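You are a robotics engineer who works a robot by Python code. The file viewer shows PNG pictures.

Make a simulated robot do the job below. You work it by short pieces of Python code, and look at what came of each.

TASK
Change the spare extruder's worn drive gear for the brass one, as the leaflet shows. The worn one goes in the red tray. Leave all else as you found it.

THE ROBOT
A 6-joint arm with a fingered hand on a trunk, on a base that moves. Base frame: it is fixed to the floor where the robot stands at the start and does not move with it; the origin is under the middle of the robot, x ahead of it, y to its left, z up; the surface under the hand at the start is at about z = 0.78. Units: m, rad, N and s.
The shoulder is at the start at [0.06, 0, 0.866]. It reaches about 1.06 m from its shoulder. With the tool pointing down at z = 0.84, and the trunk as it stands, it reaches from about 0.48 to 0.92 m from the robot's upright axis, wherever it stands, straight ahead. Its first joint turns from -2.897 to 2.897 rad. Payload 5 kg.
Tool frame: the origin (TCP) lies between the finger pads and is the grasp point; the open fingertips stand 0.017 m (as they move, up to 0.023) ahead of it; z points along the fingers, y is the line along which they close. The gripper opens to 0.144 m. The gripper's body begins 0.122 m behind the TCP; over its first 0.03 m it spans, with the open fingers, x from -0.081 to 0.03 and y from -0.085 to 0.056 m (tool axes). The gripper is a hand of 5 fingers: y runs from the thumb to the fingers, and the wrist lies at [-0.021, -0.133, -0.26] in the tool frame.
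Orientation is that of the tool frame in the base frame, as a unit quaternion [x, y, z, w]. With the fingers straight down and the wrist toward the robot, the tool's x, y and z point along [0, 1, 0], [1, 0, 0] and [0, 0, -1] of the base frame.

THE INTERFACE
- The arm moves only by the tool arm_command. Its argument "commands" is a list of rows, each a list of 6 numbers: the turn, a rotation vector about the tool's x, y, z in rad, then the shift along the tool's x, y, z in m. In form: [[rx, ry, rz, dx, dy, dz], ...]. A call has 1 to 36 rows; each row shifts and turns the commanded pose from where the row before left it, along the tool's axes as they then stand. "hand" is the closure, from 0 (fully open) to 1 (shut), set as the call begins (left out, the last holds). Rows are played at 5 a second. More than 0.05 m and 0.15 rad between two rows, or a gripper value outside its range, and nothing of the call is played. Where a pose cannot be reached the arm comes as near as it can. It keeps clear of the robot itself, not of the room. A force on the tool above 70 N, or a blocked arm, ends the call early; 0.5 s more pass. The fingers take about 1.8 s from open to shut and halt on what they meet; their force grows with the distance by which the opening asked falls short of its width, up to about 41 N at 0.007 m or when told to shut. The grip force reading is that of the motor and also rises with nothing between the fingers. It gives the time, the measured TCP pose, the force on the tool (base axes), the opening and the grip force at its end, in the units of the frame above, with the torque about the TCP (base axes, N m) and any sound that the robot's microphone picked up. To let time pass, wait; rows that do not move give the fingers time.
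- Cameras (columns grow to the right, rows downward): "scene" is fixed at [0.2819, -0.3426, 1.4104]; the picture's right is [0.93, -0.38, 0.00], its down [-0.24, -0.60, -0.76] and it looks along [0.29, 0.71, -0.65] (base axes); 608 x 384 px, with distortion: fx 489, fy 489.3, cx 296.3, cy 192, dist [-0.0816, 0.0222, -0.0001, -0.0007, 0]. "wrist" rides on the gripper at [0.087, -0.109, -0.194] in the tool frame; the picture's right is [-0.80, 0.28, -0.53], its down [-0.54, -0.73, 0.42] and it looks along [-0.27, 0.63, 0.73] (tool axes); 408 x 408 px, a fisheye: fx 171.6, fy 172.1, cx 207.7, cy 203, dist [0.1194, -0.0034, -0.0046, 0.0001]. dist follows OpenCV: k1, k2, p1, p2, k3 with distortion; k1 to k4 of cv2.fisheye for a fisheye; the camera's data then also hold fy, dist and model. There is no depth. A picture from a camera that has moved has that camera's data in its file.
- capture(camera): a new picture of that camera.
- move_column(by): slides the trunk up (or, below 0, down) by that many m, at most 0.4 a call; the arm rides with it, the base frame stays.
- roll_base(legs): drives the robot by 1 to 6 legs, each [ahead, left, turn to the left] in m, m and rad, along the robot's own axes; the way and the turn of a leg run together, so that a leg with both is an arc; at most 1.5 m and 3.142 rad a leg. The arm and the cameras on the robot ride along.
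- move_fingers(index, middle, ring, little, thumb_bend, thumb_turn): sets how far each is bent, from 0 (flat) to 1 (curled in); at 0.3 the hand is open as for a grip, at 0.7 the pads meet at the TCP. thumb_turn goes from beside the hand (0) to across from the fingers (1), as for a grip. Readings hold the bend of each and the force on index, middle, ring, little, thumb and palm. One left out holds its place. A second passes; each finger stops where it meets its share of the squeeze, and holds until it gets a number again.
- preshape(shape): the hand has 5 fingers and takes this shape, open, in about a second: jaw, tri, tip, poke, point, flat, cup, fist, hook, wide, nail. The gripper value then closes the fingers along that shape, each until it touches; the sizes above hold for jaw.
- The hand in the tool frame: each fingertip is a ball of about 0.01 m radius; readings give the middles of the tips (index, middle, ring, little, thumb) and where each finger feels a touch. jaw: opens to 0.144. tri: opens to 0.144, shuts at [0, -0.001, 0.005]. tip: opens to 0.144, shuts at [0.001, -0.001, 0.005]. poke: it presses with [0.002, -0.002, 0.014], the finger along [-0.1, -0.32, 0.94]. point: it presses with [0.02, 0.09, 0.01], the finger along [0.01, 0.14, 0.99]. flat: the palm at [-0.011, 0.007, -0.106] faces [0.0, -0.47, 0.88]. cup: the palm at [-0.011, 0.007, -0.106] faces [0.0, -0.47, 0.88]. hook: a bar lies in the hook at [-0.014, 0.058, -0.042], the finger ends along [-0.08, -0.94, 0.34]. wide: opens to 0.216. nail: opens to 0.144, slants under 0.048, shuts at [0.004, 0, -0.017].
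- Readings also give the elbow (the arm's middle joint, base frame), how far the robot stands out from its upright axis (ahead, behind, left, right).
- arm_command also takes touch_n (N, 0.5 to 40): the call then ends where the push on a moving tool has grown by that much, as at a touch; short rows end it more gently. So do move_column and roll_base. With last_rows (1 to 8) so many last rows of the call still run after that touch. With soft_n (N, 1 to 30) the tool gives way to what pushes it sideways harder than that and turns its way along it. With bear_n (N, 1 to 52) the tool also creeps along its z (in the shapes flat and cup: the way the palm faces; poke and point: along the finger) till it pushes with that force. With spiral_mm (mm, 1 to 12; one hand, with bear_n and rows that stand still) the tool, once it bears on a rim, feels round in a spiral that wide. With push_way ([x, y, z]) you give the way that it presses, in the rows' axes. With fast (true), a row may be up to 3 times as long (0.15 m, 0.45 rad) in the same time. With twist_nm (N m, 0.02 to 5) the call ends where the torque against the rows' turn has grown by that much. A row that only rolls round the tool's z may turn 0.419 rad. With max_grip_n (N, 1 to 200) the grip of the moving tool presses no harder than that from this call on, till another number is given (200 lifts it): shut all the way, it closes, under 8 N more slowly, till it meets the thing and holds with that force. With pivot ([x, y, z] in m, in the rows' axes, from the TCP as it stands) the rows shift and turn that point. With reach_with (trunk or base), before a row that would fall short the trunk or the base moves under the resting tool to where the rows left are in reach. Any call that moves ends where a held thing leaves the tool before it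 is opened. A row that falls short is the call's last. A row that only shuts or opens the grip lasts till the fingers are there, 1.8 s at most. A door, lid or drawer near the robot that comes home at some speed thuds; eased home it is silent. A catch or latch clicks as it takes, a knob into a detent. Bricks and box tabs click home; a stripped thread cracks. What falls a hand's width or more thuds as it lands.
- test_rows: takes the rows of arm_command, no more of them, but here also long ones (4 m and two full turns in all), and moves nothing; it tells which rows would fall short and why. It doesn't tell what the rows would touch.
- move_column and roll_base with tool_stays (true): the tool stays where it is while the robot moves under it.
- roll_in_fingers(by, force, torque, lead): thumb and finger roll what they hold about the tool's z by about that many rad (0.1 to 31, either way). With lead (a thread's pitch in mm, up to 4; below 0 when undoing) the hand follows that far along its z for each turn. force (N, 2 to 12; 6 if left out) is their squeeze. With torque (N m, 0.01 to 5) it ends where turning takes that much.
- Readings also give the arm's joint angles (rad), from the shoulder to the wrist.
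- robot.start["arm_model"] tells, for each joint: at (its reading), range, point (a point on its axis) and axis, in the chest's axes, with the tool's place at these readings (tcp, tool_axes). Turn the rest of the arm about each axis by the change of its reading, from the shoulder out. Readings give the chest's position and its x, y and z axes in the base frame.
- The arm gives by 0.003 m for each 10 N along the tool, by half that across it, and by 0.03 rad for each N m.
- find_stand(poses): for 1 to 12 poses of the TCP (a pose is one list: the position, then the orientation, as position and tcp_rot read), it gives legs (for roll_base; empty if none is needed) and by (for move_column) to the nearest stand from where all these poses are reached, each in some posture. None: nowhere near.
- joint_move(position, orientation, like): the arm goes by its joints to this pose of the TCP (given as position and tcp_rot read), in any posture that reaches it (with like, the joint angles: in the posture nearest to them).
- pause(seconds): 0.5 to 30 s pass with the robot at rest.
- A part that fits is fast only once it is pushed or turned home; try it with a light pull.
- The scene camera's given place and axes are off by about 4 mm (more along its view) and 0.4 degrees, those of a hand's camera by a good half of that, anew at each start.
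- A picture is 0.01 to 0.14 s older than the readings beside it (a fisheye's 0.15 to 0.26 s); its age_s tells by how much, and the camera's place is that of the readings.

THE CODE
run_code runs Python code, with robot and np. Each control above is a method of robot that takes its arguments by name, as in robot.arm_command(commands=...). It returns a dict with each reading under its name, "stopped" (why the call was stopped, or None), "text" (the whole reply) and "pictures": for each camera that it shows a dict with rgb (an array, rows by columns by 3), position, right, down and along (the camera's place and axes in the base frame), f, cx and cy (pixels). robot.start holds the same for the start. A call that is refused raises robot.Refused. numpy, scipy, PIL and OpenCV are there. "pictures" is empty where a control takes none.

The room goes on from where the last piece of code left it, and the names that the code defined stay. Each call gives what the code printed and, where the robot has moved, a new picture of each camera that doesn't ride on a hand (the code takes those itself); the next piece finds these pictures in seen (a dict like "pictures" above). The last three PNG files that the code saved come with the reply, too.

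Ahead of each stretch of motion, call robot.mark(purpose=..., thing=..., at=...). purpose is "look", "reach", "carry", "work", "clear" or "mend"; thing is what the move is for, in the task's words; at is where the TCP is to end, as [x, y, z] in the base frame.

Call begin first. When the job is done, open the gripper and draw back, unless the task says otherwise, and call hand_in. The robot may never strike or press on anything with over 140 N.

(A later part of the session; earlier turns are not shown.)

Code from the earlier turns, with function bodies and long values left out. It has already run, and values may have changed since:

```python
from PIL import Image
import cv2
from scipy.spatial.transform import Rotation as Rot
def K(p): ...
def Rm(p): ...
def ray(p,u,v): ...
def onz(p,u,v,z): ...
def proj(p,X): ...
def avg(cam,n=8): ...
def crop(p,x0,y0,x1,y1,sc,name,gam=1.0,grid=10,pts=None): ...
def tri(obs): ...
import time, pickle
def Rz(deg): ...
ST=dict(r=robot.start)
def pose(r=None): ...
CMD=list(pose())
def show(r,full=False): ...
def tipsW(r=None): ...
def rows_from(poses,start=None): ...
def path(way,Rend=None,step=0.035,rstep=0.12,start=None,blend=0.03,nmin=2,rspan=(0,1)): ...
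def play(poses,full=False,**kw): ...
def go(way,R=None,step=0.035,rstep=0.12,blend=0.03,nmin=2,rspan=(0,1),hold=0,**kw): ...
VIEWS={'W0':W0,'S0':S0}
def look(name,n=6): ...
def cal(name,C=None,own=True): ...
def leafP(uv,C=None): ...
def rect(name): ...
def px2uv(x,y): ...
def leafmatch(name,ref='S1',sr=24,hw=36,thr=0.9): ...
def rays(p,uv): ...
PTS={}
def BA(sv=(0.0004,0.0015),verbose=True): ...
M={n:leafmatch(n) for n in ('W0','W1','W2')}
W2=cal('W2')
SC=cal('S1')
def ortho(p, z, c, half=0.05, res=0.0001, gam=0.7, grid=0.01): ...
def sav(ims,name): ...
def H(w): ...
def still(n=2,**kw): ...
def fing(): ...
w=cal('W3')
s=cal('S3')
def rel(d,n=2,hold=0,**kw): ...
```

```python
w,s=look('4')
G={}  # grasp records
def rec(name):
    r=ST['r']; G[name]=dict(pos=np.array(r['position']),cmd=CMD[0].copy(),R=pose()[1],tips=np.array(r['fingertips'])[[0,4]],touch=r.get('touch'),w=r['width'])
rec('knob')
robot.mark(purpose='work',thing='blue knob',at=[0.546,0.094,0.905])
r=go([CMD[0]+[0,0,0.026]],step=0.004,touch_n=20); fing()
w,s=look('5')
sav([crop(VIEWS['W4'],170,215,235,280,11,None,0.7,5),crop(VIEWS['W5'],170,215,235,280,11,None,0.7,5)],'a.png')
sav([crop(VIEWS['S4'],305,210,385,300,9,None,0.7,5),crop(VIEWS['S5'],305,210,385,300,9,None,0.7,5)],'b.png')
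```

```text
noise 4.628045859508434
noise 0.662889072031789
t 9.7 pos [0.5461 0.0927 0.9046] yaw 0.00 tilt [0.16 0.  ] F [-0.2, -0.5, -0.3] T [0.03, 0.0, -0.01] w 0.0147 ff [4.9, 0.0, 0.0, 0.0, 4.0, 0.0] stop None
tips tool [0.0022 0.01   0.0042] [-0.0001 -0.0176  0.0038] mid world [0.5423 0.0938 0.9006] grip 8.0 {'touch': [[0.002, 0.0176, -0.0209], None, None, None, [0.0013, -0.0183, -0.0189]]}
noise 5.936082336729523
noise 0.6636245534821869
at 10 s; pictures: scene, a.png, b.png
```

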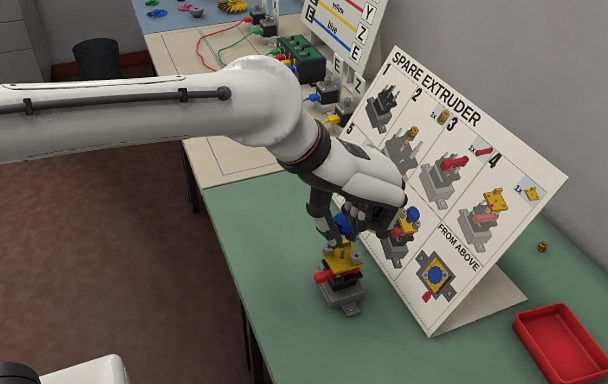

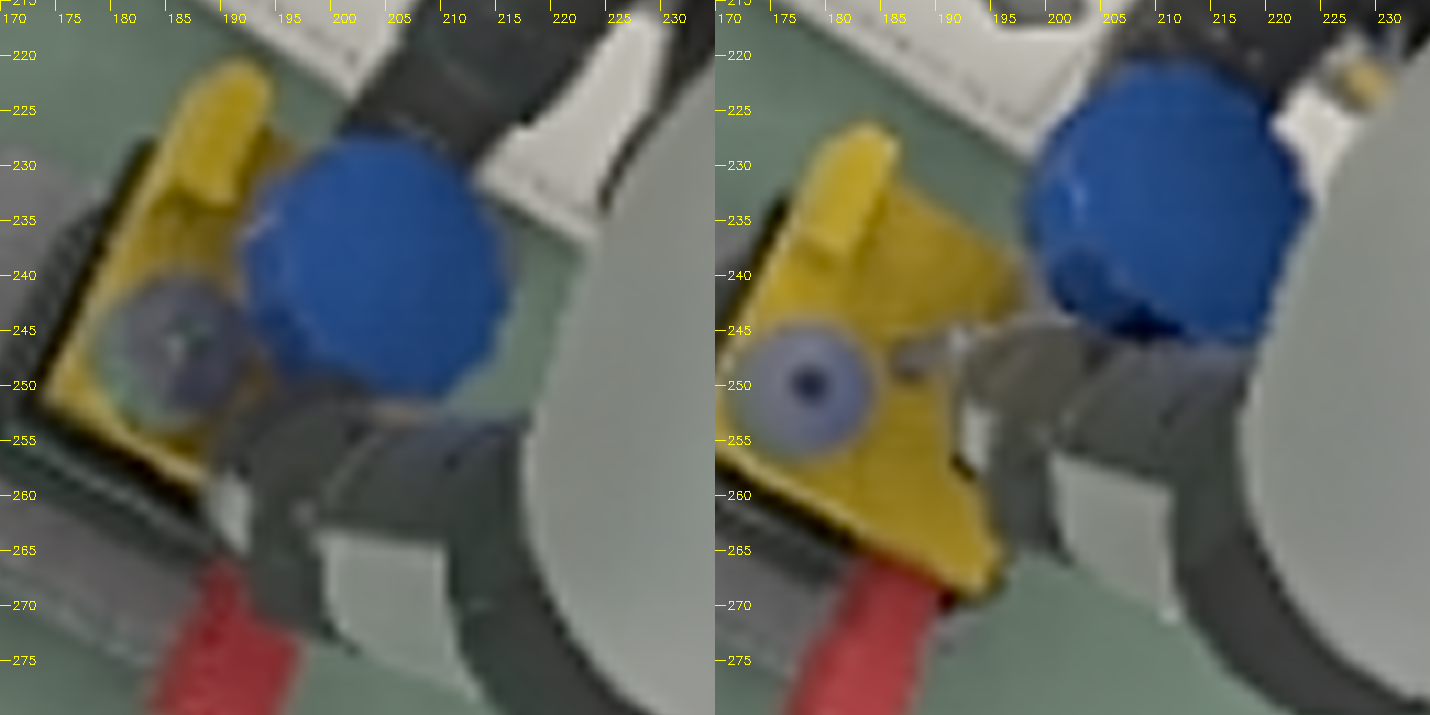

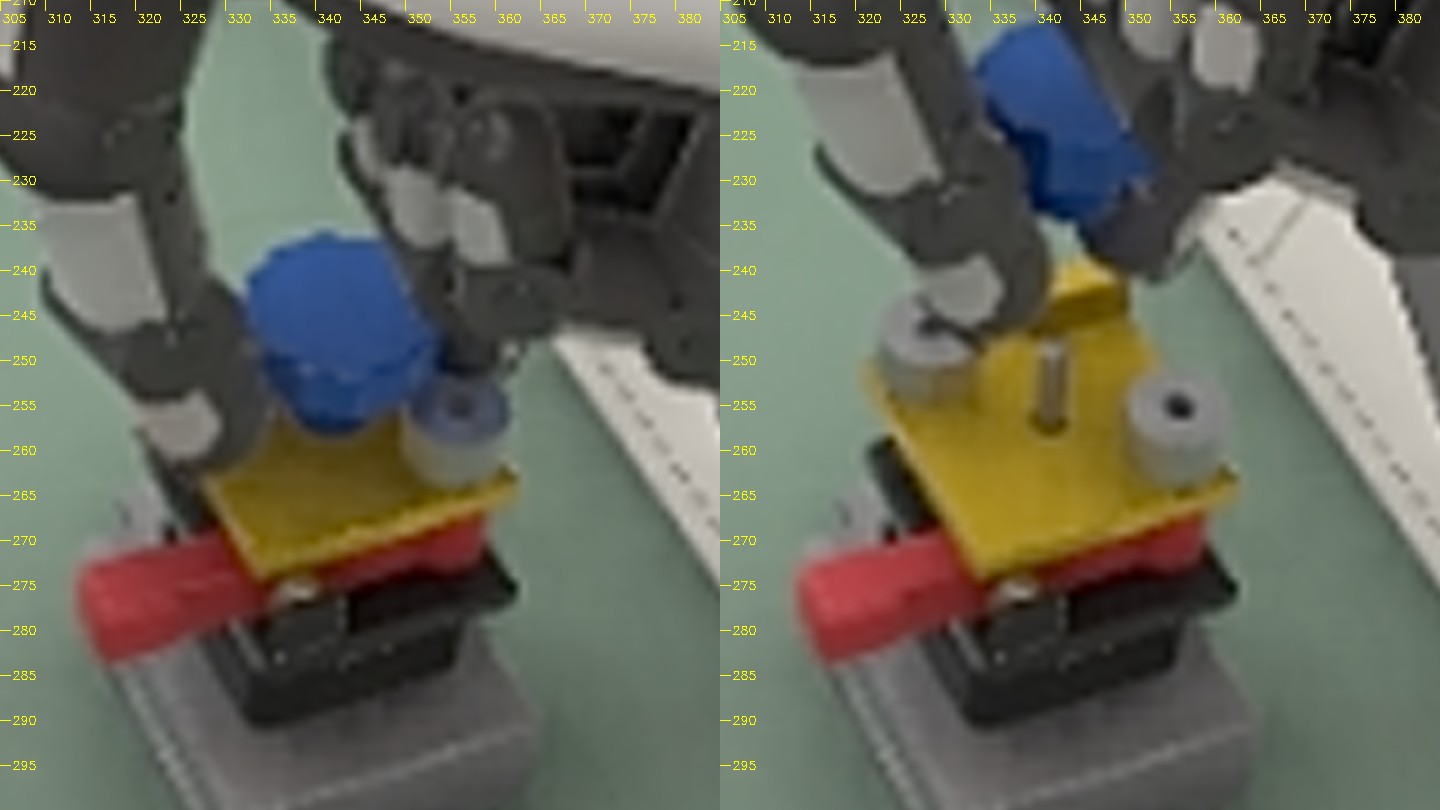

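```python
from scipy.optimize import minimize
def cylpts(c,ax,r,h0,h1,n=40,r1=None):
    ax=np.array(ax,float);ax/=np.linalg.norm(ax); a=np.cross(ax,[0.3,0.9,0.1]);a/=np.linalg.norm(a);b=np.cross(ax,a)
    t=np.linspace(0,2*np.pi,n,endpoint=False); ring=np.outer(np.cos(t),a)+np.outer(np.sin(t),b)
    return np.r_[c+ax*h0+ring*r,c+ax*h1+ring*(r if r1 is None else r1)]
def render(p,prims,box,ss=8,blur=0.6):
    x0,y0,x1,y1=box; im=np.zeros(((y1-y0)*ss,(x1-x0)*ss),np.uint8)
    for P in prims:
        uv=(proj(p,P)-[x0-.5,y0-.5])*ss-.5
        h=cv2.convexHull((uv*16).round().astype(np.int32)); cv2.fillConvexPoly(im,h,255,cv2.LINE_AA,4)
    o=cv2.resize(im.astype(np.float32)/255,(x1-x0,y1-y0),interpolation=cv2.INTER_AREA)
    return cv2.GaussianBlur(o,(0,0),blur) if blur else o
def outline(p,prims,box,sc=12,gam=0.7):
    o=crop(p,*box,sc,None,gam,5)
    for P in prims:
        uv=(proj(p,P)-box[:2])*sc
        cv2.polylines(o,[cv2.convexHull(uv.round().astype(np.int32))],True,(255,0,255),1,cv2.LINE_AA)
    return o
def knobprims(c,ax,d): return [cylpts(np.array(c),ax,d[0],-d[1],0),cylpts(np.array(c),ax,d[2],-d[3],0)]
def blue(p,box):
    I=p['rgb'][box[1]:box[3],box[0]:box[2]].astype(float)
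    b=(I[...,2]-I[...,0])/(I[...,2]+I[...,0]+10); return np.clip((b-0.1)/0.3,0,1)
vs=[('S1',(325,230,362,265)),('W2',(175,228,208,262)),('W3',(186,222,222,258))]
cs={n:cal(n) for n,_ in vs}
def f(x): return np.concatenate([(render(cs[n],knobprims(x[:3],[0,0,1],x[3:]),b)-blue(cs[n],b)).ravel() for n,b in vs])
def lsq(f,x0,h,it=12):
    x=np.array(x0,float);h=np.ones(len(x))*h; lam=1e-2; r=f(x)
    for i in range(it):
        J=np.stack([(f(x+np.eye(len(x))[k]*h[k])-f(x-np.eye(len(x))[k]*h[k]))/2 for k in range(len(x))],1)
        A=J.T@J
        for t in range(6):
            d=-np.linalg.solve(A+lam*np.diag(np.diag(A)+1e-9),J.T@r)*h; r2=f(x+d)
            if r2@r2<r@r: x=x+d;r=r2;lam/=3;break
            lam*=5
        else: break
    return x,float(r@r)
x,c=lsq(f,[0.5435,0.095,0.882,0.016,0.009,0.007,0.023],0.0003); print(x.round(4),c); KD=x[3:]
sav([outline(cs['S1'],knobprims(x[:3],[0,0,1],KD),(320,225,365,270)),outline(cs['W3'],knobprims(x[:3],[0,0,1],KD),(180,218,225,263))],'a.png')
M['W5']=leafmatch('W5'); BA()
vs=[('S5',(322,203,362,245)),('W5',(192,214,232,254))]
cs={n:cal(n) for n,_ in vs}
def axof(a): return Rot.from_rotvec([a[0],a[1],0]).apply([0,0,1.])
def f(x):
    out=[]
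    for n,b in vs:
        I=cs[n]['rgb'][b[1]:b[3],b[0]:b[2]]; m=blue(cs[n],b); e=render(cs[n],knobprims(x[:3],axof(x[3:]),KD),b)-m
        dark=(I.max(2)<75)
        out.append(np.where(dark&(e>0),e*0.35,e).ravel())
    return np.concatenate(out)
for a in ([0,0.7],[0.4,0.5],[-0.4,0.5]):
    x,c=lsq(f,[0.549,0.094,0.927]+a,[.0003]*3+[.02]*2,20); print(x.round(4),axof(x[3:]).round(2),c)
sav([outline(cs['S5'],knobprims(x[:3],axof(x[3:]),KD),(315,200,370,255),14),outline(cs['W5'],knobprims(x[:3],axof(x[3:]),KD),(182,210,237,265),14)],'b.png')
print(tipsW().round(4))
```

```text
[0.5434 0.0945 0.8844 0.016  0.0098 0.0083 0.0221] 29.611853140386597
{'W0': 0.09, 'W1': 0.09, 'W2': 0.12, 'W3': 0.16, 'W5': 0.17, 'knob:S1': [-0.05, 0.03], 'knob:W2': [0.13, 0.15], 'knob:W3': [-0.14, -0.26]}
w [-0.4 -0.7  0.5 -4.7 -0.  -1.2] s [-1.1  0.7 -6.4  1.4 11.2  2.2]
W0 [-0.02 -0.2   0.39 -0.85 -1.19 -0.13]
W1 [-0.28 -0.23 -0.25 -0.33  1.13 -0.61]
W2 [-0.18  0.87  0.78  2.85 -0.69  1.13]
W3 [ 0.69 -0.47 -0.26 -1.9   1.18 -0.24]
W5 [-0.03  0.27 -0.51  0.14  0.51 -0.45]
knob [0.5436 0.0944 0.8825]
[ 0.5442  0.0968  0.9316 -0.0376 -0.0252] [-0.03  0.04  1.  ] 45.433574180634615
[ 0.5442  0.0967  0.9315 -0.0167 -0.031 ] [-0.03  0.02  1.  ] 45.35254006277424
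[ 0.5444  0.097   0.9317 -0.0709  0.0118] [0.01 0.07 1.  ] 45.61730819965931
[[0.5561 0.0949 0.9004]
 [0.5426 0.0812 0.9888]
 [0.5396 0.0568 0.9971]
 [0.5381 0.0402 1.0044]
 [0.5285 0.0926 0.9008]]
at 10 s; pictures: a.png, b.png
```

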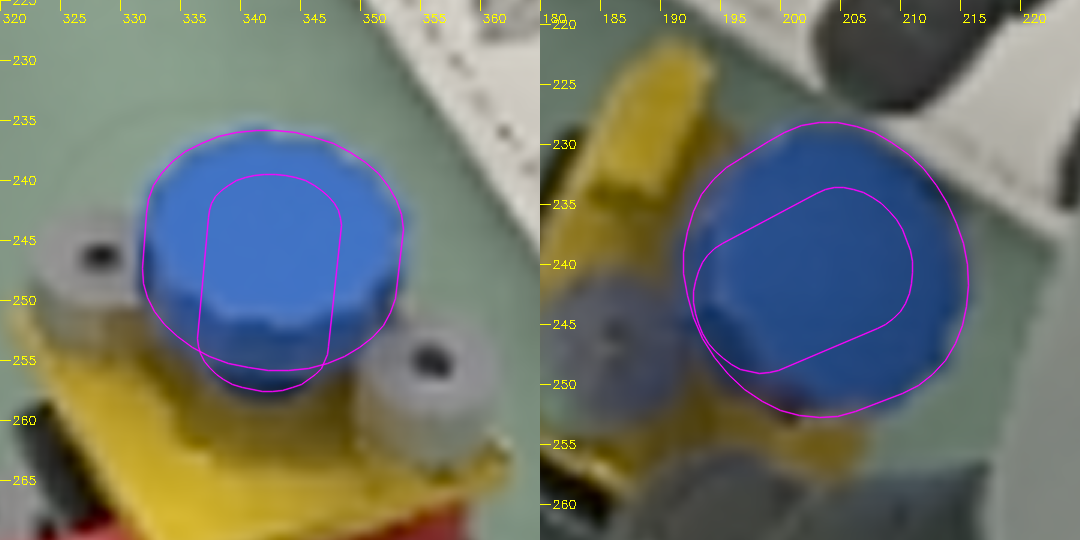

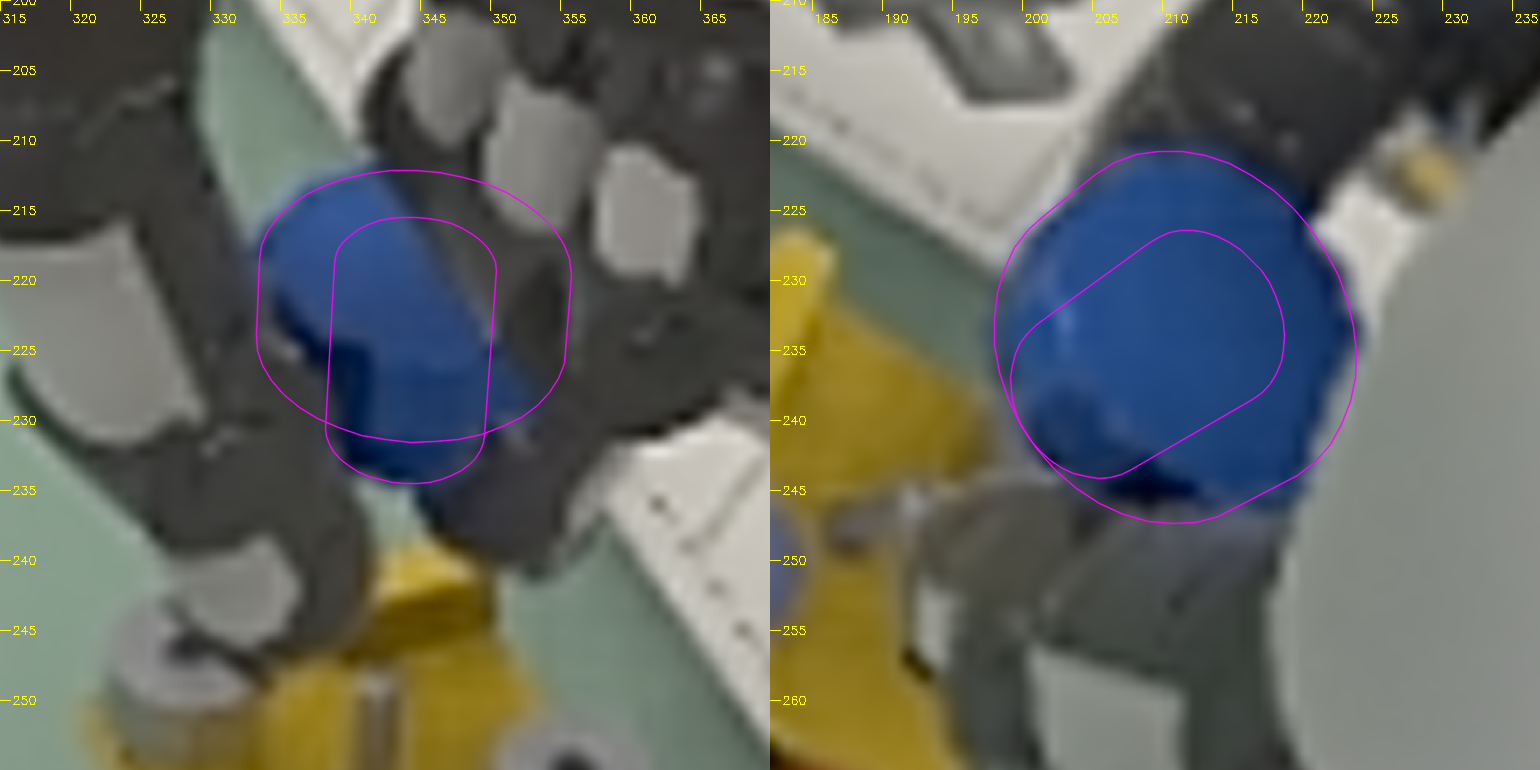

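```python
robot.mark(purpose='carry',thing='blue knob',at=[0.545,0.32,0.794])
r=go([[0.545,0.32,0.905],[0.545,0.32,0.803]],blend=0.08,step=0.03); fing()
r=go([[0.545,0.32,0.787]],step=0.002,touch_n=2.0); fing()
w,s=look('6')
c=proj(cal('S6'),pose()[0])[0].round()
sav([crop(w,175,205,240,270,11,None,0.7,5),crop(s,c[0]-32,c[1]-40,c[0]+33,c[1]+25,11,None,0.7,5)],'a.png')
```

```text
t 13.0 pos [0.5447 0.3193 0.8008] yaw 0.00 tilt [ 0.08 -0.08] F [0.1, -0.3, -0.3] T [-0.04, -0.04, -0.02] w 0.0137 ff [7.3, 0.0, 0.0, 0.0, 6.5, 0.0] stop None
tips tool [0.0018 0.008  0.0034] [ 0.0008 -0.0171  0.0026] mid world [0.5402 0.3206 0.7978] grip 8.5 {'touch': [[0.0028, 0.0157, -0.0209], None, None, None, [0.0025, -0.0189, -0.0197]]}
t 14.8 pos [0.5441 0.3189 0.7968] yaw 0.00 tilt [ 0.08 -0.08] F [-0.3, -0.5, 1.3] T [0.0, 0.03, 0.0] w 0.0135 ff [8.5, 0.0, 0.1, 0.0, 8.4, 0.0] stop stopped in row 6: the force on the tool changed by as much as was asked; the commanded pose now lies on the row's line, as far along as the tool got
tips tool [0.0031 0.0082 0.0038] [ 0.     -0.0181  0.0032] mid world [0.5392 0.3204 0.7933] grip 11.0 {'touch': [[0.0034, 0.0137, -0.0199], None, None, None, [0.0024, -0.0193, -0.0177]]}
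noise 3.7192549117414617
noise 0.6630211888809169
at 15 s; pictures: scene, a.png
```

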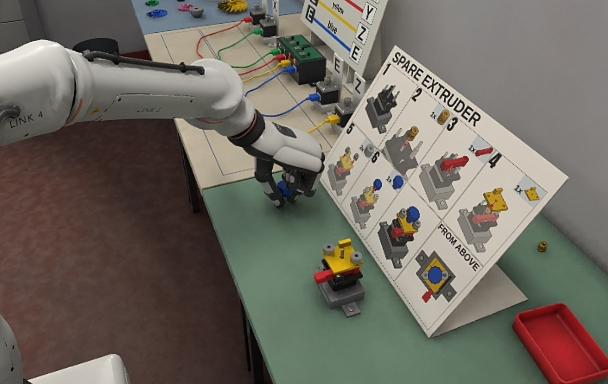

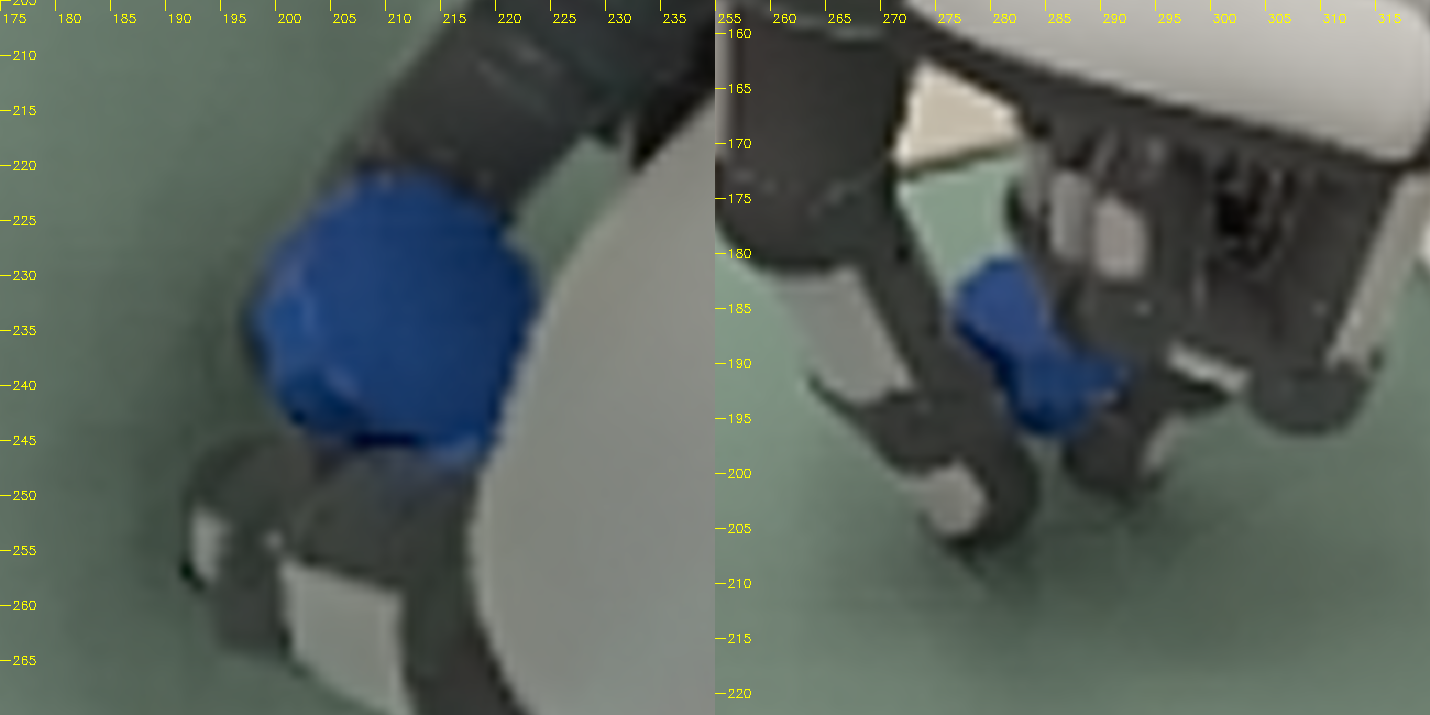

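```python
def two(name,c3=None,half=32,sc=11,fn='a.png',gam=0.7,pts=None):
    w=cal('W'+name); s=cal('S'+name); c3=np.array(w['state']['position']) if c3 is None else c3
    a=proj(w,c3)[0].round(); b=proj(s,c3)[0].round()
    sav([crop(w,a[0]-half,a[1]-half,a[0]+half,a[1]+half,sc,None,gam,5,None if pts is None else proj(w,pts)),crop(s,b[0]-half,b[1]-half,b[0]+half,b[1]+half,sc,None,gam,5,None if pts is None else proj(s,pts))],fn)
robot.mark(purpose='clear',thing='blue knob',at=[0.545,0.32,0.798])
r=rel([0,0,0.001],n=3,hand=H(0.023)); fing()
look('7'); two('7')
```

```text
t 16.4 pos [0.5442 0.3189 0.7969] yaw 0.00 tilt [ 0.08 -0.08] F [-0.4, 0.2, -0.8] T [0.0, 0.03, 0.0] w 0.024 ff [0.0, 0.0, 0.0, 0.0, 0.1, 0.0] stop None
tips tool [0.0027 0.0131 0.0043] [ 0.0006 -0.0226  0.0037] mid world [0.5395 0.3205 0.7929] grip 0.1 {}
noise 3.4660190614908006
noise 0.6630037981548901
at 16 s; pictures: scene, a.png
```

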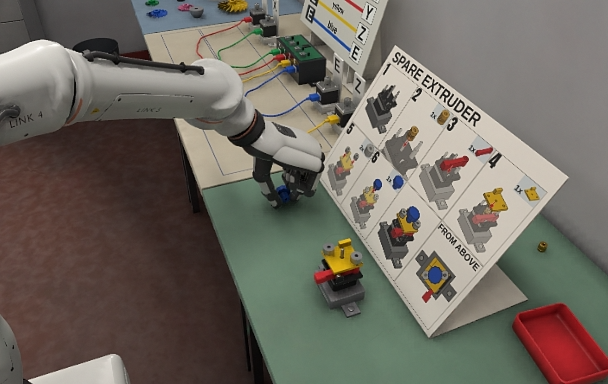

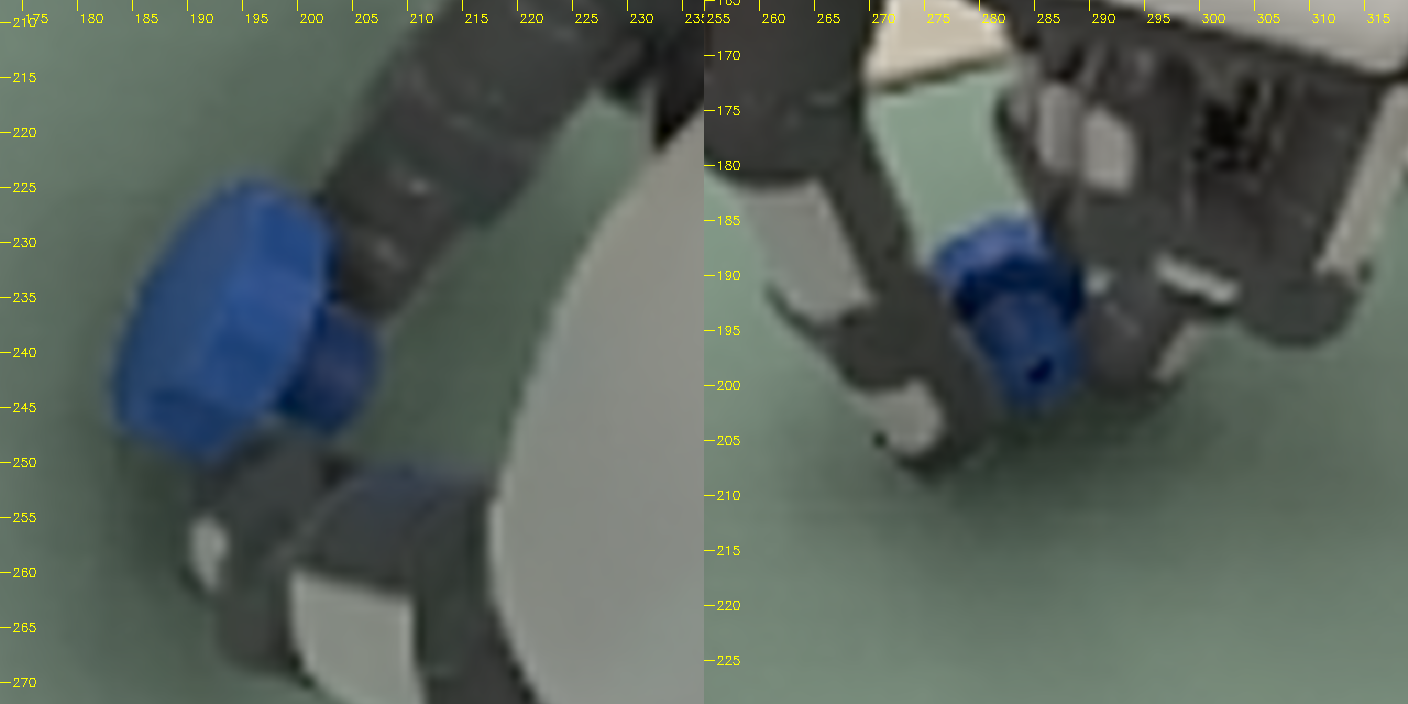

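```python
def fitknob(name,x0,hw=24,show_='b.png'):
    cs={n:cal(n) for n in ('S'+name,'W'+name)}; bx={}
    for n in cs:
        c=proj(cs[n],np.array(x0[:3])-0.008*axof(x0[3:]))[0].round().astype(int); bx[n]=(c[0]-hw,c[1]-hw,c[0]+hw,c[1]+hw)
    def f(x):
        out=[]
        for n,b in bx.items():
            I=cs[n]['rgb'][b[1]:b[3],b[0]:b[2]]; m=blue(cs[n],b); e=render(cs[n],knobprims(x[:3],axof(x[3:]),KD),b)-m
            dark=(I.max(2)<80)&(I[...,1]<I[...,0]+7)
            out.append(np.where(dark&(e>0),e*0.15,e).ravel())
        return np.concatenate(out)
    x,c=lsq(f,x0,[.0003]*3+[.02]*2,25); print('knob top',x[:3].round(4),'axis',axof(x[3:]).round(3),c)
    sav([outline(cs[n],knobprims(x[:3],axof(x[3:]),KD),bx[n],15) for n in cs],show_)
    return x
for n in ('W6','W7'): M[n]=leafmatch(n)
print({n:len(v) for n,v in M.items()})
BA()
x=fitknob('7',[0.54,0.338,0.803,-1.0,0.0])
for P in knobprims(x[:3],axof(x[3:]),KD): print(P[:,2].min())
print(tipsW().round(4))
```

```text
{'W0': 44, 'W1': 45, 'W2': 87, 'W3': 92, 'W5': 88, 'W6': 60, 'W7': 60}
{'W0': 0.09, 'W1': 0.09, 'W2': 0.13, 'W3': 0.16, 'W5': 0.17, 'W6': 0.44, 'W7': 0.22, 'knob:S1': [-0.04, 0.02], 'knob:W2': [0.12, 0.15], 'knob:W3': [-0.13, -0.27]}
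w [-0.1 -0.7  0.4 -3.6 -1.7 -0.4] s [-1.1  0.9 -2.8  3.6 10.4  2.3]
W0 [ 0.02 -0.74  0.53 -1.43 -1.65 -1.34]
W1 [-0.23 -0.77 -0.13 -0.88  0.65 -1.88]
W2 [-0.31  1.09  0.95  3.09 -0.87  1.36]
W3 [ 0.59 -0.17  0.07 -1.58  0.47  0.15]
W5 [-0.17  0.52 -0.27  0.43  0.06 -0.1 ]
W6 [ 0.14  0.1  -0.49  0.42  1.32  0.66]
W7 [ 0.06  0.1  -0.36  0.5   0.91  0.66]
knob [0.5429 0.0956 0.8842]
knob top [0.538  0.3417 0.7983] axis [-0.106  0.986  0.131] 14.785326131813866
0.7810910688865524
0.7871333887636989
[[0.5573 0.3216 0.7926]
 [0.5411 0.3064 0.8802]
 [0.5379 0.2831 0.8894]
 [0.5364 0.2665 0.8968]
 [0.5216 0.3195 0.7932]]
at 16 s; pictures: b.png
```

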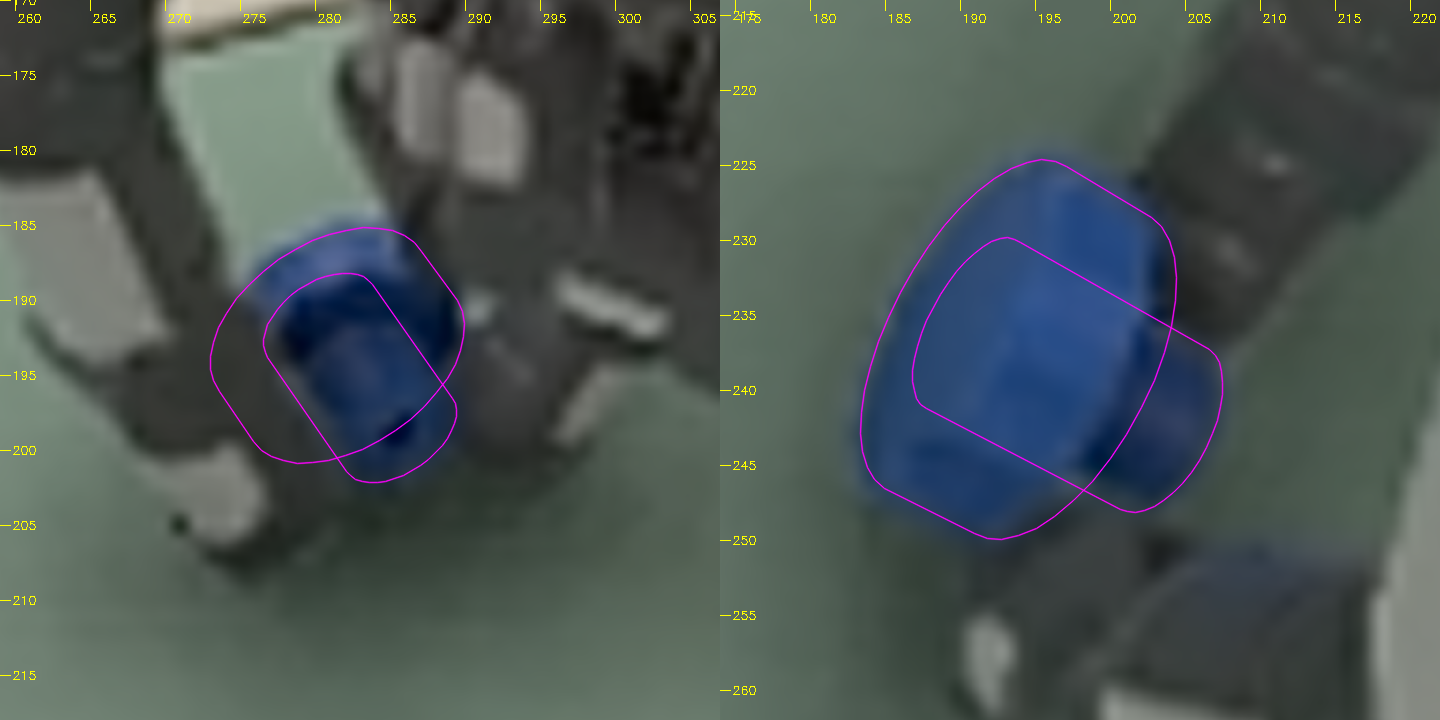

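```python
KNOB_LIE=x.copy()
robot.mark(purpose='reach',thing='thumb nut (far right)',at=[0.559,0.08,0.86])
r=go([[0.544,0.295,0.802],[0.55,0.24,0.915],[0.556,0.10,0.92]],blend=0.05,step=0.03,hand=H(0.032)); fing()
r=show(robot.preshape(shape='nail'),True)
look('8'); two('8',np.array([0.543,0.095,0.86]),40,9)
crop(VIEWS['S8'],265,170,305,210,20,'b.png',0.7,5)
```

```text
t 19.5 pos [0.558  0.0986 0.9222] yaw 0.00 tilt [0.16 0.  ] F [0.4, 0.0, 0.3] T [0.02, -0.02, 0.01] w 0.0338 ff [0.0, 0.0, 0.1, 0.0, 0.1, 0.0] stop None
tips tool [-0.0002  0.0279  0.006 ] [-0.0004 -0.0276  0.0046] mid world [0.5582 0.0983 0.9169] grip 0.0 {}
time_s: 20.4
position: [0.558, 0.0987, 0.922]
tcp_rot: [0.707, 0.707, 0.0, 0.001]
contact_force: [0.4, -0.4, -0.5]
torque: [0.0, -0.03, 0.02]
width: 0.1392
finger_force: 0.1
shape: nail
bend: [0.3, 0.93, 0.95, 0.96, 0.33, 0.99]
finger forces: [0.0, 0.1, 0.0, 0.0, 0.0, 0.0]
fingertips: [[0.0015, 0.0809, 0.0041], [-0.0126, -0.0049, -0.0664], [-0.0352, -0.0097, -0.0792], [-0.0517, -0.0123, -0.0874], [-0.0002, -0.0807, 0.0031]]
joint angles: [-0.209, -0.22, 0.0, 1.979, -0.415, 0.881, 0.072]
elbow: [0.0224, -0.0089, 1.2206]
trunk travel left (down, up): [-0.275, 0.315]
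robot x, y, heading: [-0.0028, 0.002, 0.002]
stands out: [0.651, 0.319, 0.319, 0.319]
chest position: [0.0016, -0.0003, 0.8661]
chest axes: [[1.0, 0.0, -0.0005], [0.0, 1.0, -0.0006], [0.0005, 0.0006, 1.0]]
noise 2.456621489765122
noise 0.6633943262165661
at 20 s; pictures: scene, a.png, b.png
```

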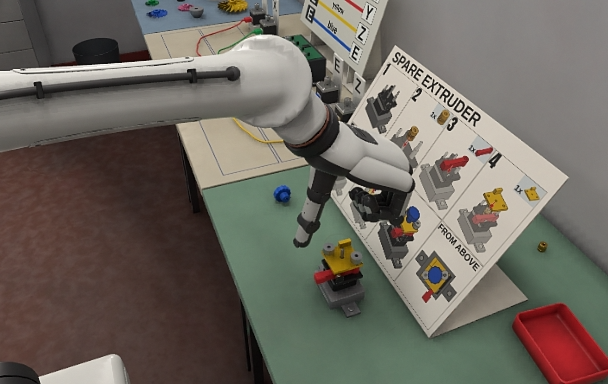

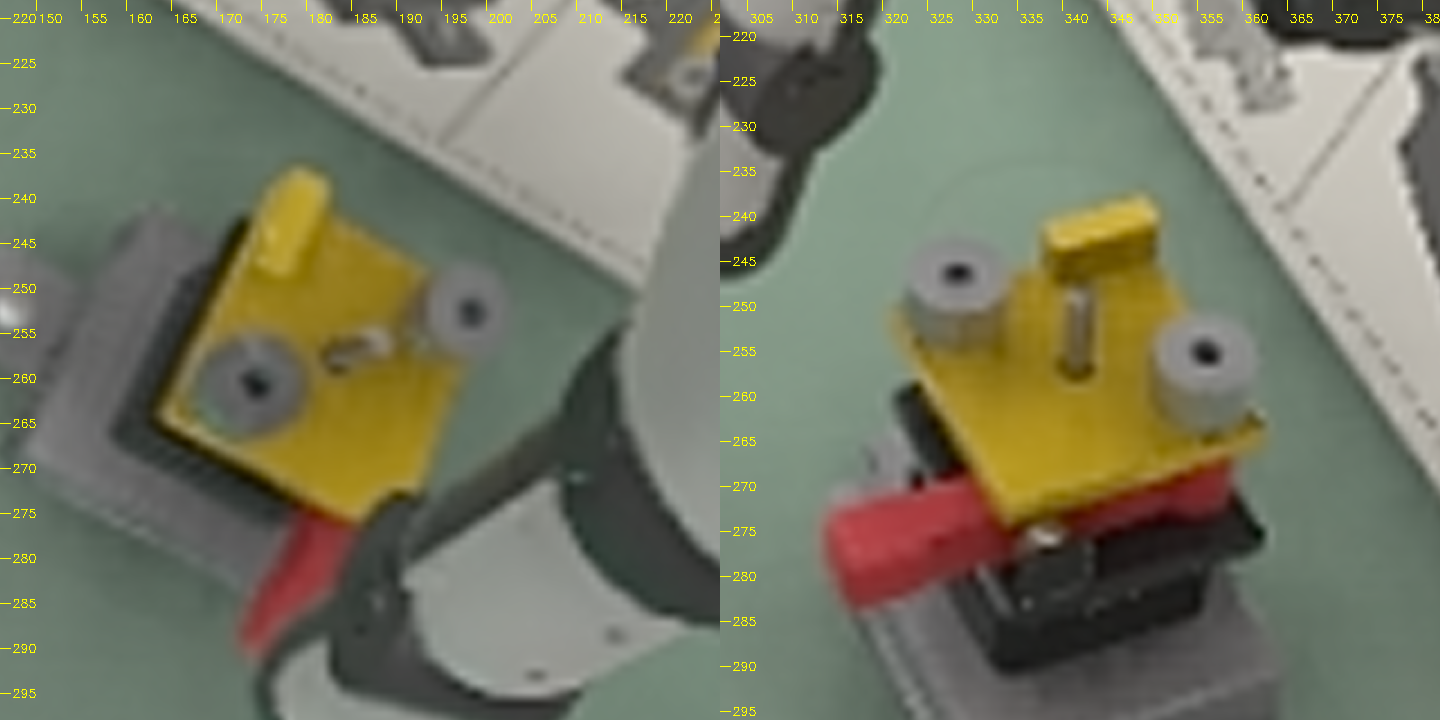

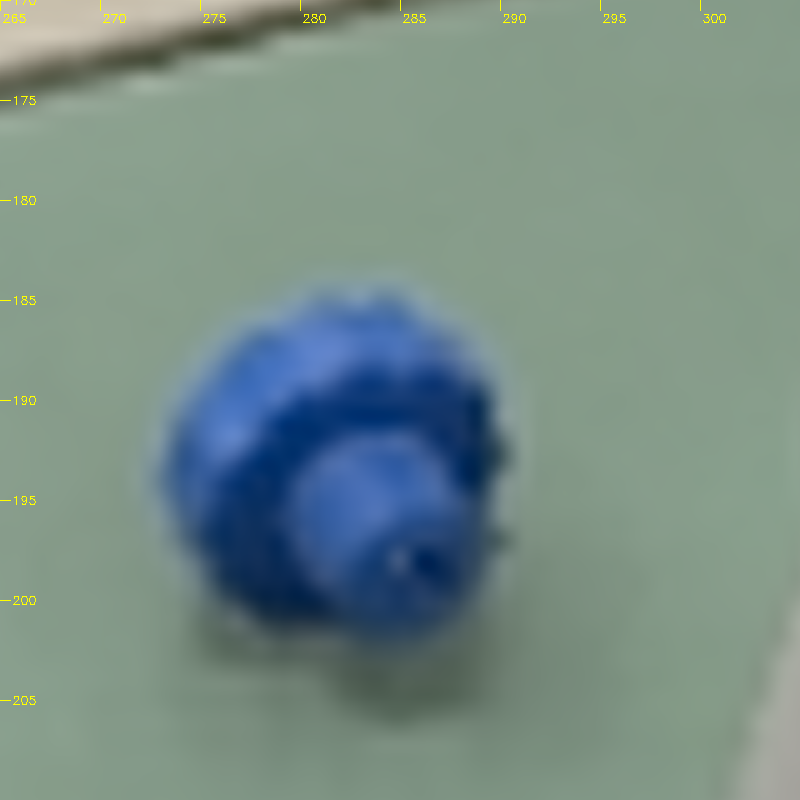

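```python
M['W8']=leafmatch('W8'); M['W6']=[m for m in M['W6'] if np.linalg.norm(proj(cal('W6'),(lambda s,d,o,n: s['position']+d*((o[0]-s['position'])@n)/(d@n))(cal('S1'),ray(cal('S1'),*m[0]),leafP([[0,0]]),np.cross(*(leafP([[1,0],[0,1]])-leafP([[0,0]])))))[0]-m[1])<1]
BA()
def boxpts(c,yaw,xr,yr,zr):
    P=np.array([[x,y,z] for x in xr for y in yr for z in zr]); return Rot.from_euler('z',yaw,degrees=True).apply(P)+c
def yellow(p,box):
    I=p['rgb'][box[1]:box[3],box[0]:box[2]].astype(float)
    b=((I[...,0]+I[...,1])/2-I[...,2])/((I[...,0]+I[...,1])/2+I[...,2]+10); g=I[...,1]/(I[...,0]+5)
    return np.clip((b-0.08)/0.45,0,1)*np.clip((g-0.45)/0.25,0,1)
EZ=np.array([0,0,1.])
def top(x):
    c=np.array(x[:3]); yaw=x[3]; Q=Rot.from_euler('z',yaw,degrees=True)
    plate=boxpts(c,yaw,(-x[4],x[4]),(-x[5],x[5]),(-x[6],0))
    fin=boxpts(c,yaw,(x[7],x[4]),(x[8],x[5]),(0,x[9]))
    nuts=[cylpts(c+Q.apply([s*x[10],-s*x[10],0]),EZ,x[11],0,x[12]) for s in(-1,1)]
    sh=cylpts(c,EZ,0.0025,0,x[13])
    return plate,fin,nuts,sh
vs=[('S8',(316,234,366,278)),('W8',(158,232,206,272))]
cs={n:cal(n) for n,_ in vs}
def f(x):
    pl,fin,nuts,sh=top(x); out=[]
    for n,b in vs:
        m=render(cs[n],[pl,fin],b)*(1-render(cs[n],nuts+[sh],b)); out.append((m-yellow(cs[n],b)).ravel())
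    return np.concatenate(out)
x0=[0.543,0.0955,0.858,-1.5,0.024,0.024,0.003,0.005,0.018,0.012,0.0155,0.008,0.010,0.018]
xt,c=lsq(f,x0,[.0002]*3+[.4]+[.0002]*10,20); print(xt.round(4),c)
pl,fin,nuts,sh=top(xt)
sav([outline(cs['S8'],[pl,fin,sh]+nuts,(316,230,366,280),16),outline(cs['W8'],[pl,fin,sh]+nuts,(157,230,207,280),16)],'a.png')
```

```text
{'W0': 0.09, 'W1': 0.09, 'W2': 0.13, 'W3': 0.16, 'W5': 0.17, 'W6': 0.08, 'W7': 0.22, 'W8': 0.07, 'knob:S1': [-0.02, 0.01], 'knob:W2': [0.13, 0.17], 'knob:W3': [-0.15, -0.25]}
w [ 0.  -0.6  0.5 -3.7 -1.4 -0.5] s [-1.5  0.4 -1.6  3.3 10.5  2.4]
W0 [ 0.01 -0.63  0.43 -1.28 -1.34 -1.15]
W1 [-0.24 -0.65 -0.22 -0.74  0.98 -1.68]
W2 [-0.41  1.53  0.88  3.31 -0.77  1.53]
W3 [ 0.5   0.21  0.06 -1.27  0.48  0.58]
W5 [-0.27  0.95 -0.3   0.66  0.14  0.15]
W6 [ 0.09  0.15 -0.43  0.59  1.05  0.64]
W7 [ 0.02  0.09 -0.29  0.64  0.69  0.74]
W8 [ 0.37 -2.54  0.11 -1.18 -0.29 -1.23]
knob [0.5426 0.0959 0.8846]
[ 0.5421  0.0965  0.8609 -1.2777  0.0231  0.0236  0.0097  0.0058  0.0152
  0.0063  0.0165  0.0083  0.0132  0.0128] 64.90444755051973
at 20 s; pictures: a.png
```

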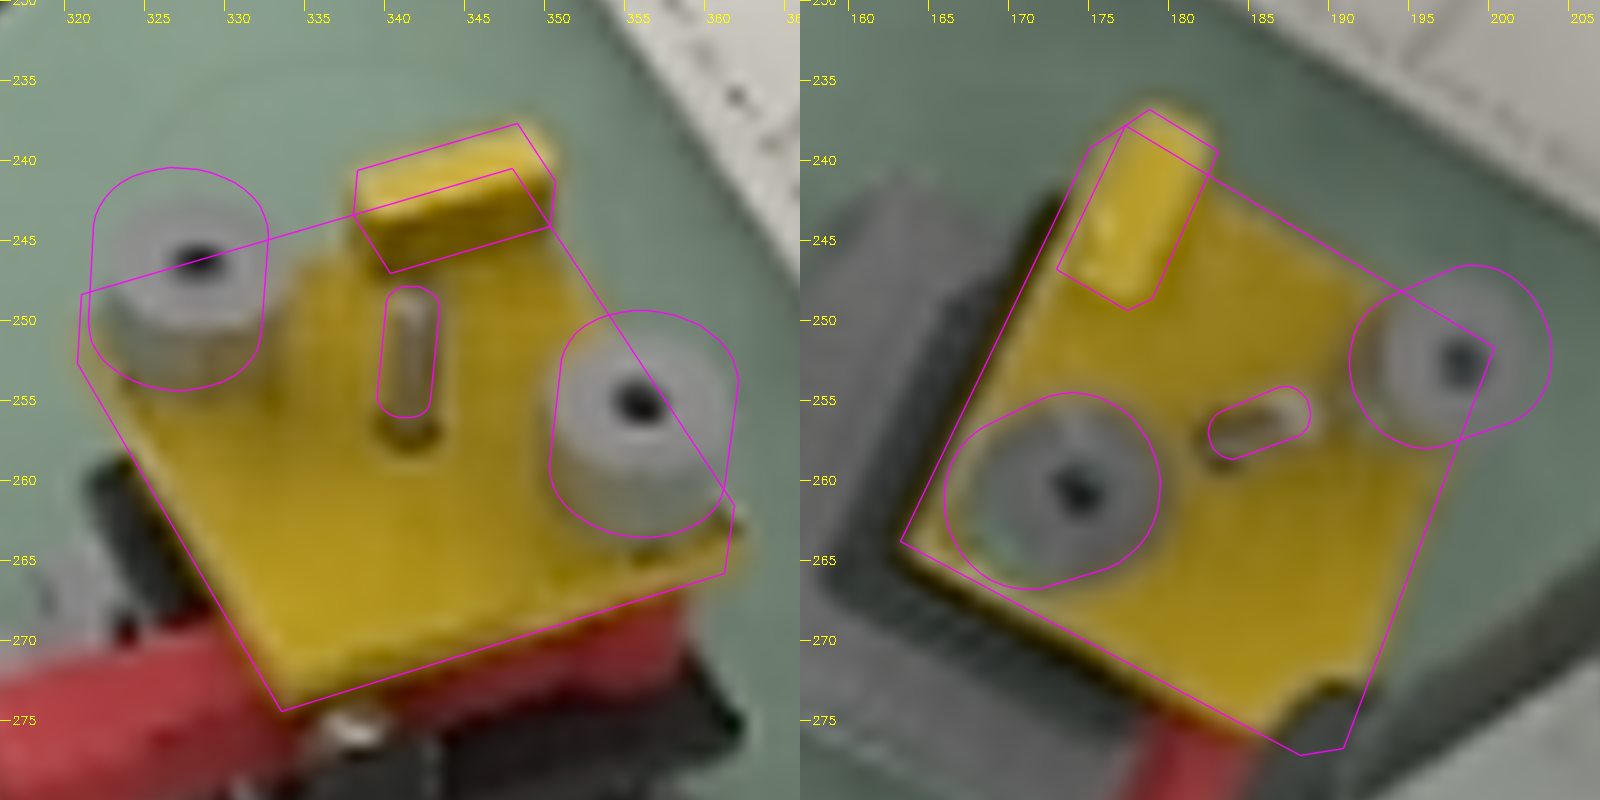

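```python
def Rax(ax):
    ax=np.array(ax,float)/np.linalg.norm(ax); v=np.cross(EZ,ax); s=np.linalg.norm(v)
    return np.eye(3) if s<1e-9 else Rot.from_rotvec(v/s*np.arctan2(s,ax[2])).as_matrix()
def Rw(yaw): return Rot.from_euler('z',yaw,degrees=True).as_matrix()
def Box(nm,c,Q,xr,yr,zr):
    F=[]; rg=[xr,yr,zr]
    for a in range(3):
        b,d=(a+1)%3,(a+2)%3
        for s in (0,1):
            P=np.zeros((4,3)); P[:,a]=rg[a][s]; P[:,b]=[rg[b][0],rg[b][1],rg[b][1],rg[b][0]]; P[:,d]=[rg[d][0],rg[d][0],rg[d][1],rg[d][1]]
            F.append((f'{nm}{a}{s}',P@Q.T+c,Q[:,a]*(2*s-1)))
    return F
def Cyl(nm,c,Q,r,z0,z1,n=24,sec=8,r0=None):
    t=np.linspace(0,2*np.pi,n+1); u=np.c_[np.cos(t),np.sin(t),0*t]; r0=r if r0 is None else r0
    lo=(u*r0+[0,0,z0])@Q.T+c; hi=(u*r+[0,0,z1])@Q.T+c; F=[]
    if z1!=z0:
        for i in range(n): F.append((f'{nm}s{i*sec//n}',np.array([lo[i],lo[i+1],hi[i+1],hi[i]]),Q@(u[i]+u[i+1])))
        F.append((nm+'b',lo[:-1],-Q[:,2]))
    F.append((nm+'t',hi[:-1],Q[:,2])); return F
def visible(p,F):
    F=[f for f in F if (p['position']-f[1][0])@f[2]>0]
    uv=proj(p,np.concatenate([f[1] for f in F])); k=np.cumsum([len(f[1]) for f in F])
    return [f[0] for f in F],np.split(uv,k[:-1])
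def labels(p,F,box,ss=10):
    x0,y0,x1,y1=box; L=np.zeros(((y1-y0)*ss,(x1-x0)*ss),np.uint8); ids={}
    for nm,uv in zip(*visible(p,F)):
        i=ids.setdefault(nm,len(ids)+1); cv2.fillConvexPoly(L,(((uv-[x0-.5,y0-.5])*ss-.5)*16).round().astype(np.int32),i,8,4)
    return L,ids
def YC(I): 
    Y=I@[.299,.587,.114]; return np.stack([Y,(I[...,2]-Y)*.564,(I[...,0]-Y)*.713],-1)
def resid(p,F,box,wt=None,ss=10,bl=(0.55,1.0)):
    L,ids=labels(p,F,box,ss); h,w=box[3]-box[1],box[2]-box[0]; n=len(ids)+1
    pix=(np.arange(h*ss)//ss)[:,None]*w+(np.arange(w*ss)//ss)[None]
    C=np.bincount((pix*n+L).ravel(),minlength=h*w*n).reshape(h,w,n).astype(np.float32)/ss**2
    gy,gx=np.mgrid[-1:1:h*1j,-1:1:w*1j]; big=np.where(C.sum((0,1))>40)[0]
    C=np.concatenate([C,C[...,big]*gx[...,None],C[...,big]*gy[...,None]],2).astype(np.float32)
    I=YC(p['rgb'][box[1]:box[3],box[0]:box[2]].astype(float)); out=[]; W=np.ones(h*w) if wt is None else wt.ravel()
    for b,ch in ((bl[0],[0]),(bl[1],[1,2])):
        A=np.concatenate([cv2.GaussianBlur(np.ascontiguousarray(C[...,k:k+64]),(0,0),b).reshape(h*w,-1) for k in range(0,C.shape[2],64)],1).astype(float)*W[:,None]
        y=I[...,ch].reshape(h*w,-1)*W[:,None]; y=y
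        co=np.linalg.solve(A.T@A+1e-3*np.eye(A.shape[1]),A.T@y); out.append((A@co-y).ravel())
    r=np.concatenate(out); return r/np.sqrt(np.sqrt(1+(r/8)**2))
def band(p,F,box,d=2.5):
    L,_=labels(p,F,box,1); return (cv2.dilate((L>0).astype(np.uint8),cv2.getStructuringElement(cv2.MORPH_ELLIPSE,(int(2*d),int(2*d))))).astype(float)
def overlay(p,F,box,sc=16,gam=0.7):
    o=crop(p,box[0]-.5,box[1]-.5,box[2]-.5,box[3]-.5,sc,None,gam,5)
    G_=[(f[0][:-1] if f[0][-2]=='s' else f[0],f[1],f[2]) for f in F]
    L,_=labels(p,G_,box,sc); e=(L!=np.roll(L,1,0))|(L!=np.roll(L,1,1)); o[e[:o.shape[0],:o.shape[1]]]=(255,0,255); return o
def boxat(p,X,hw):
    c=proj(p,X)[0].round().astype(int); return (c[0]-hw,c[1]-hw,c[0]+hw,c[1]+hw)
P_=dict(x=.5426,y=.0962,z=.8575,yaw=-1.4,px=.024,py=.024,pt=.003,fx=.005,fy=.018,fh=.012,d=.0155,nr=.008,nh=.010,sh=.019,
        bz=-.021,bx=.025,by0=-.033,by1=.024,lz0=-.019,lz1=-.005,lw=.005,lx=-.049,hw=.007,hx=-.036,lyaw=0.,gz=-.056)
def Ext(P,nuts='AB',plate=True,lever=True,gear=True,base=True):
    c=np.array([P['x'],P['y'],P['z']]);Q=Rw(P['yaw']);d=P['d'];F=[]
    A=c+Q@[-d,d,0];B=c+Q@[d,-d,0]
    if base:
        F+=Box('base',c,Q,(-.029,.029),(-.034,.034),(P['gz']-.02,P['gz']))
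        F+=Box('mot',c,Q,(-.021,.021),(-.021,.021),(P['gz'],P['bz']-.004))
        F+=Box('body',c,Q,(-P['bx'],P['bx']),(P['by0'],P['by1']),(P['bz']-.004,P['bz']))
    if lever:
        Ql=Q@Rw(P['lyaw'])
        F+=Box('lev',B,Ql,(P['lx']-d,0),(-P['lw'],P['lw']),(P['lz0'],P['lz1']))+Box('lev',B,Ql,(P['lx']-d,P['hx']-d),(-P['hw'],P['hw']),(P['lz0'],P['lz1']))
    if plate:
        F+=Box('pl',c,Q,(-P['px'],P['px']),(-P['py'],P['py']),(-P['pt'],0))+Box('fin',c,Q,(P['fx'],P['px']),(P['fy'],P['py']),(0,P['fh']))
        F+=Cyl('ph',c,Q,.0033,0,0)+Cyl('sh',c,Q,.0025,0,P['sh'])
    for k,X in (('A',A),('B',B)):
        if k in nuts: F+=Cyl('n'+k,X,Q,P['nr'],0,P['nh'])+Cyl('h'+k,X,Q,.002,P['nh'],P['nh'])
    return F
def fitP(P,keys,views,model,it=10):
    h=[.5 if 'yaw' in k else .0002 for k in keys]
    def f(x):
        Q=dict(P);Q.update(zip(keys,x));F=model(Q); return np.concatenate([resid(p,F,b,w) for p,b,w in views])
    x,c=lsq(f,[P[k] for k in keys],h,it); Q=dict(P);Q.update(zip(keys,x)); print({k:round(float(v),4) for k,v in zip(keys,x)},round(c)); return Q
t0=time.time()
vw=[]
for n,b in [('S8',(316,234,366,278)),('W8',(158,232,206,272))]:
    p=cal(n); vw.append((p,b,band(p,Ext(P_,lever=False,base=False),b)))
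P_=fitP(P_,'x y z yaw px py fx fy fh d nr nh sh'.split(),vw,Ext,8)
print(time.time()-t0)
sav([overlay(cal('S8'),Ext(P_),(310,235,370,295),13),overlay(cal('W8'),Ext(P_),(147,232,207,292),13)],'a.png')
```

```text
{'x': 0.5421, 'y': 0.0954, 'z': 0.8573, 'yaw': -1.2891, 'px': 0.0241, 'py': 0.0241, 'fx': 0.0047, 'fy': 0.0177, 'fh': 0.0097, 'd': 0.0154, 'nr': 0.0088, 'nh': 0.0137, 'sh': 0.0175} 78999
4.3372414112091064
at 20 s; pictures: a.png
```

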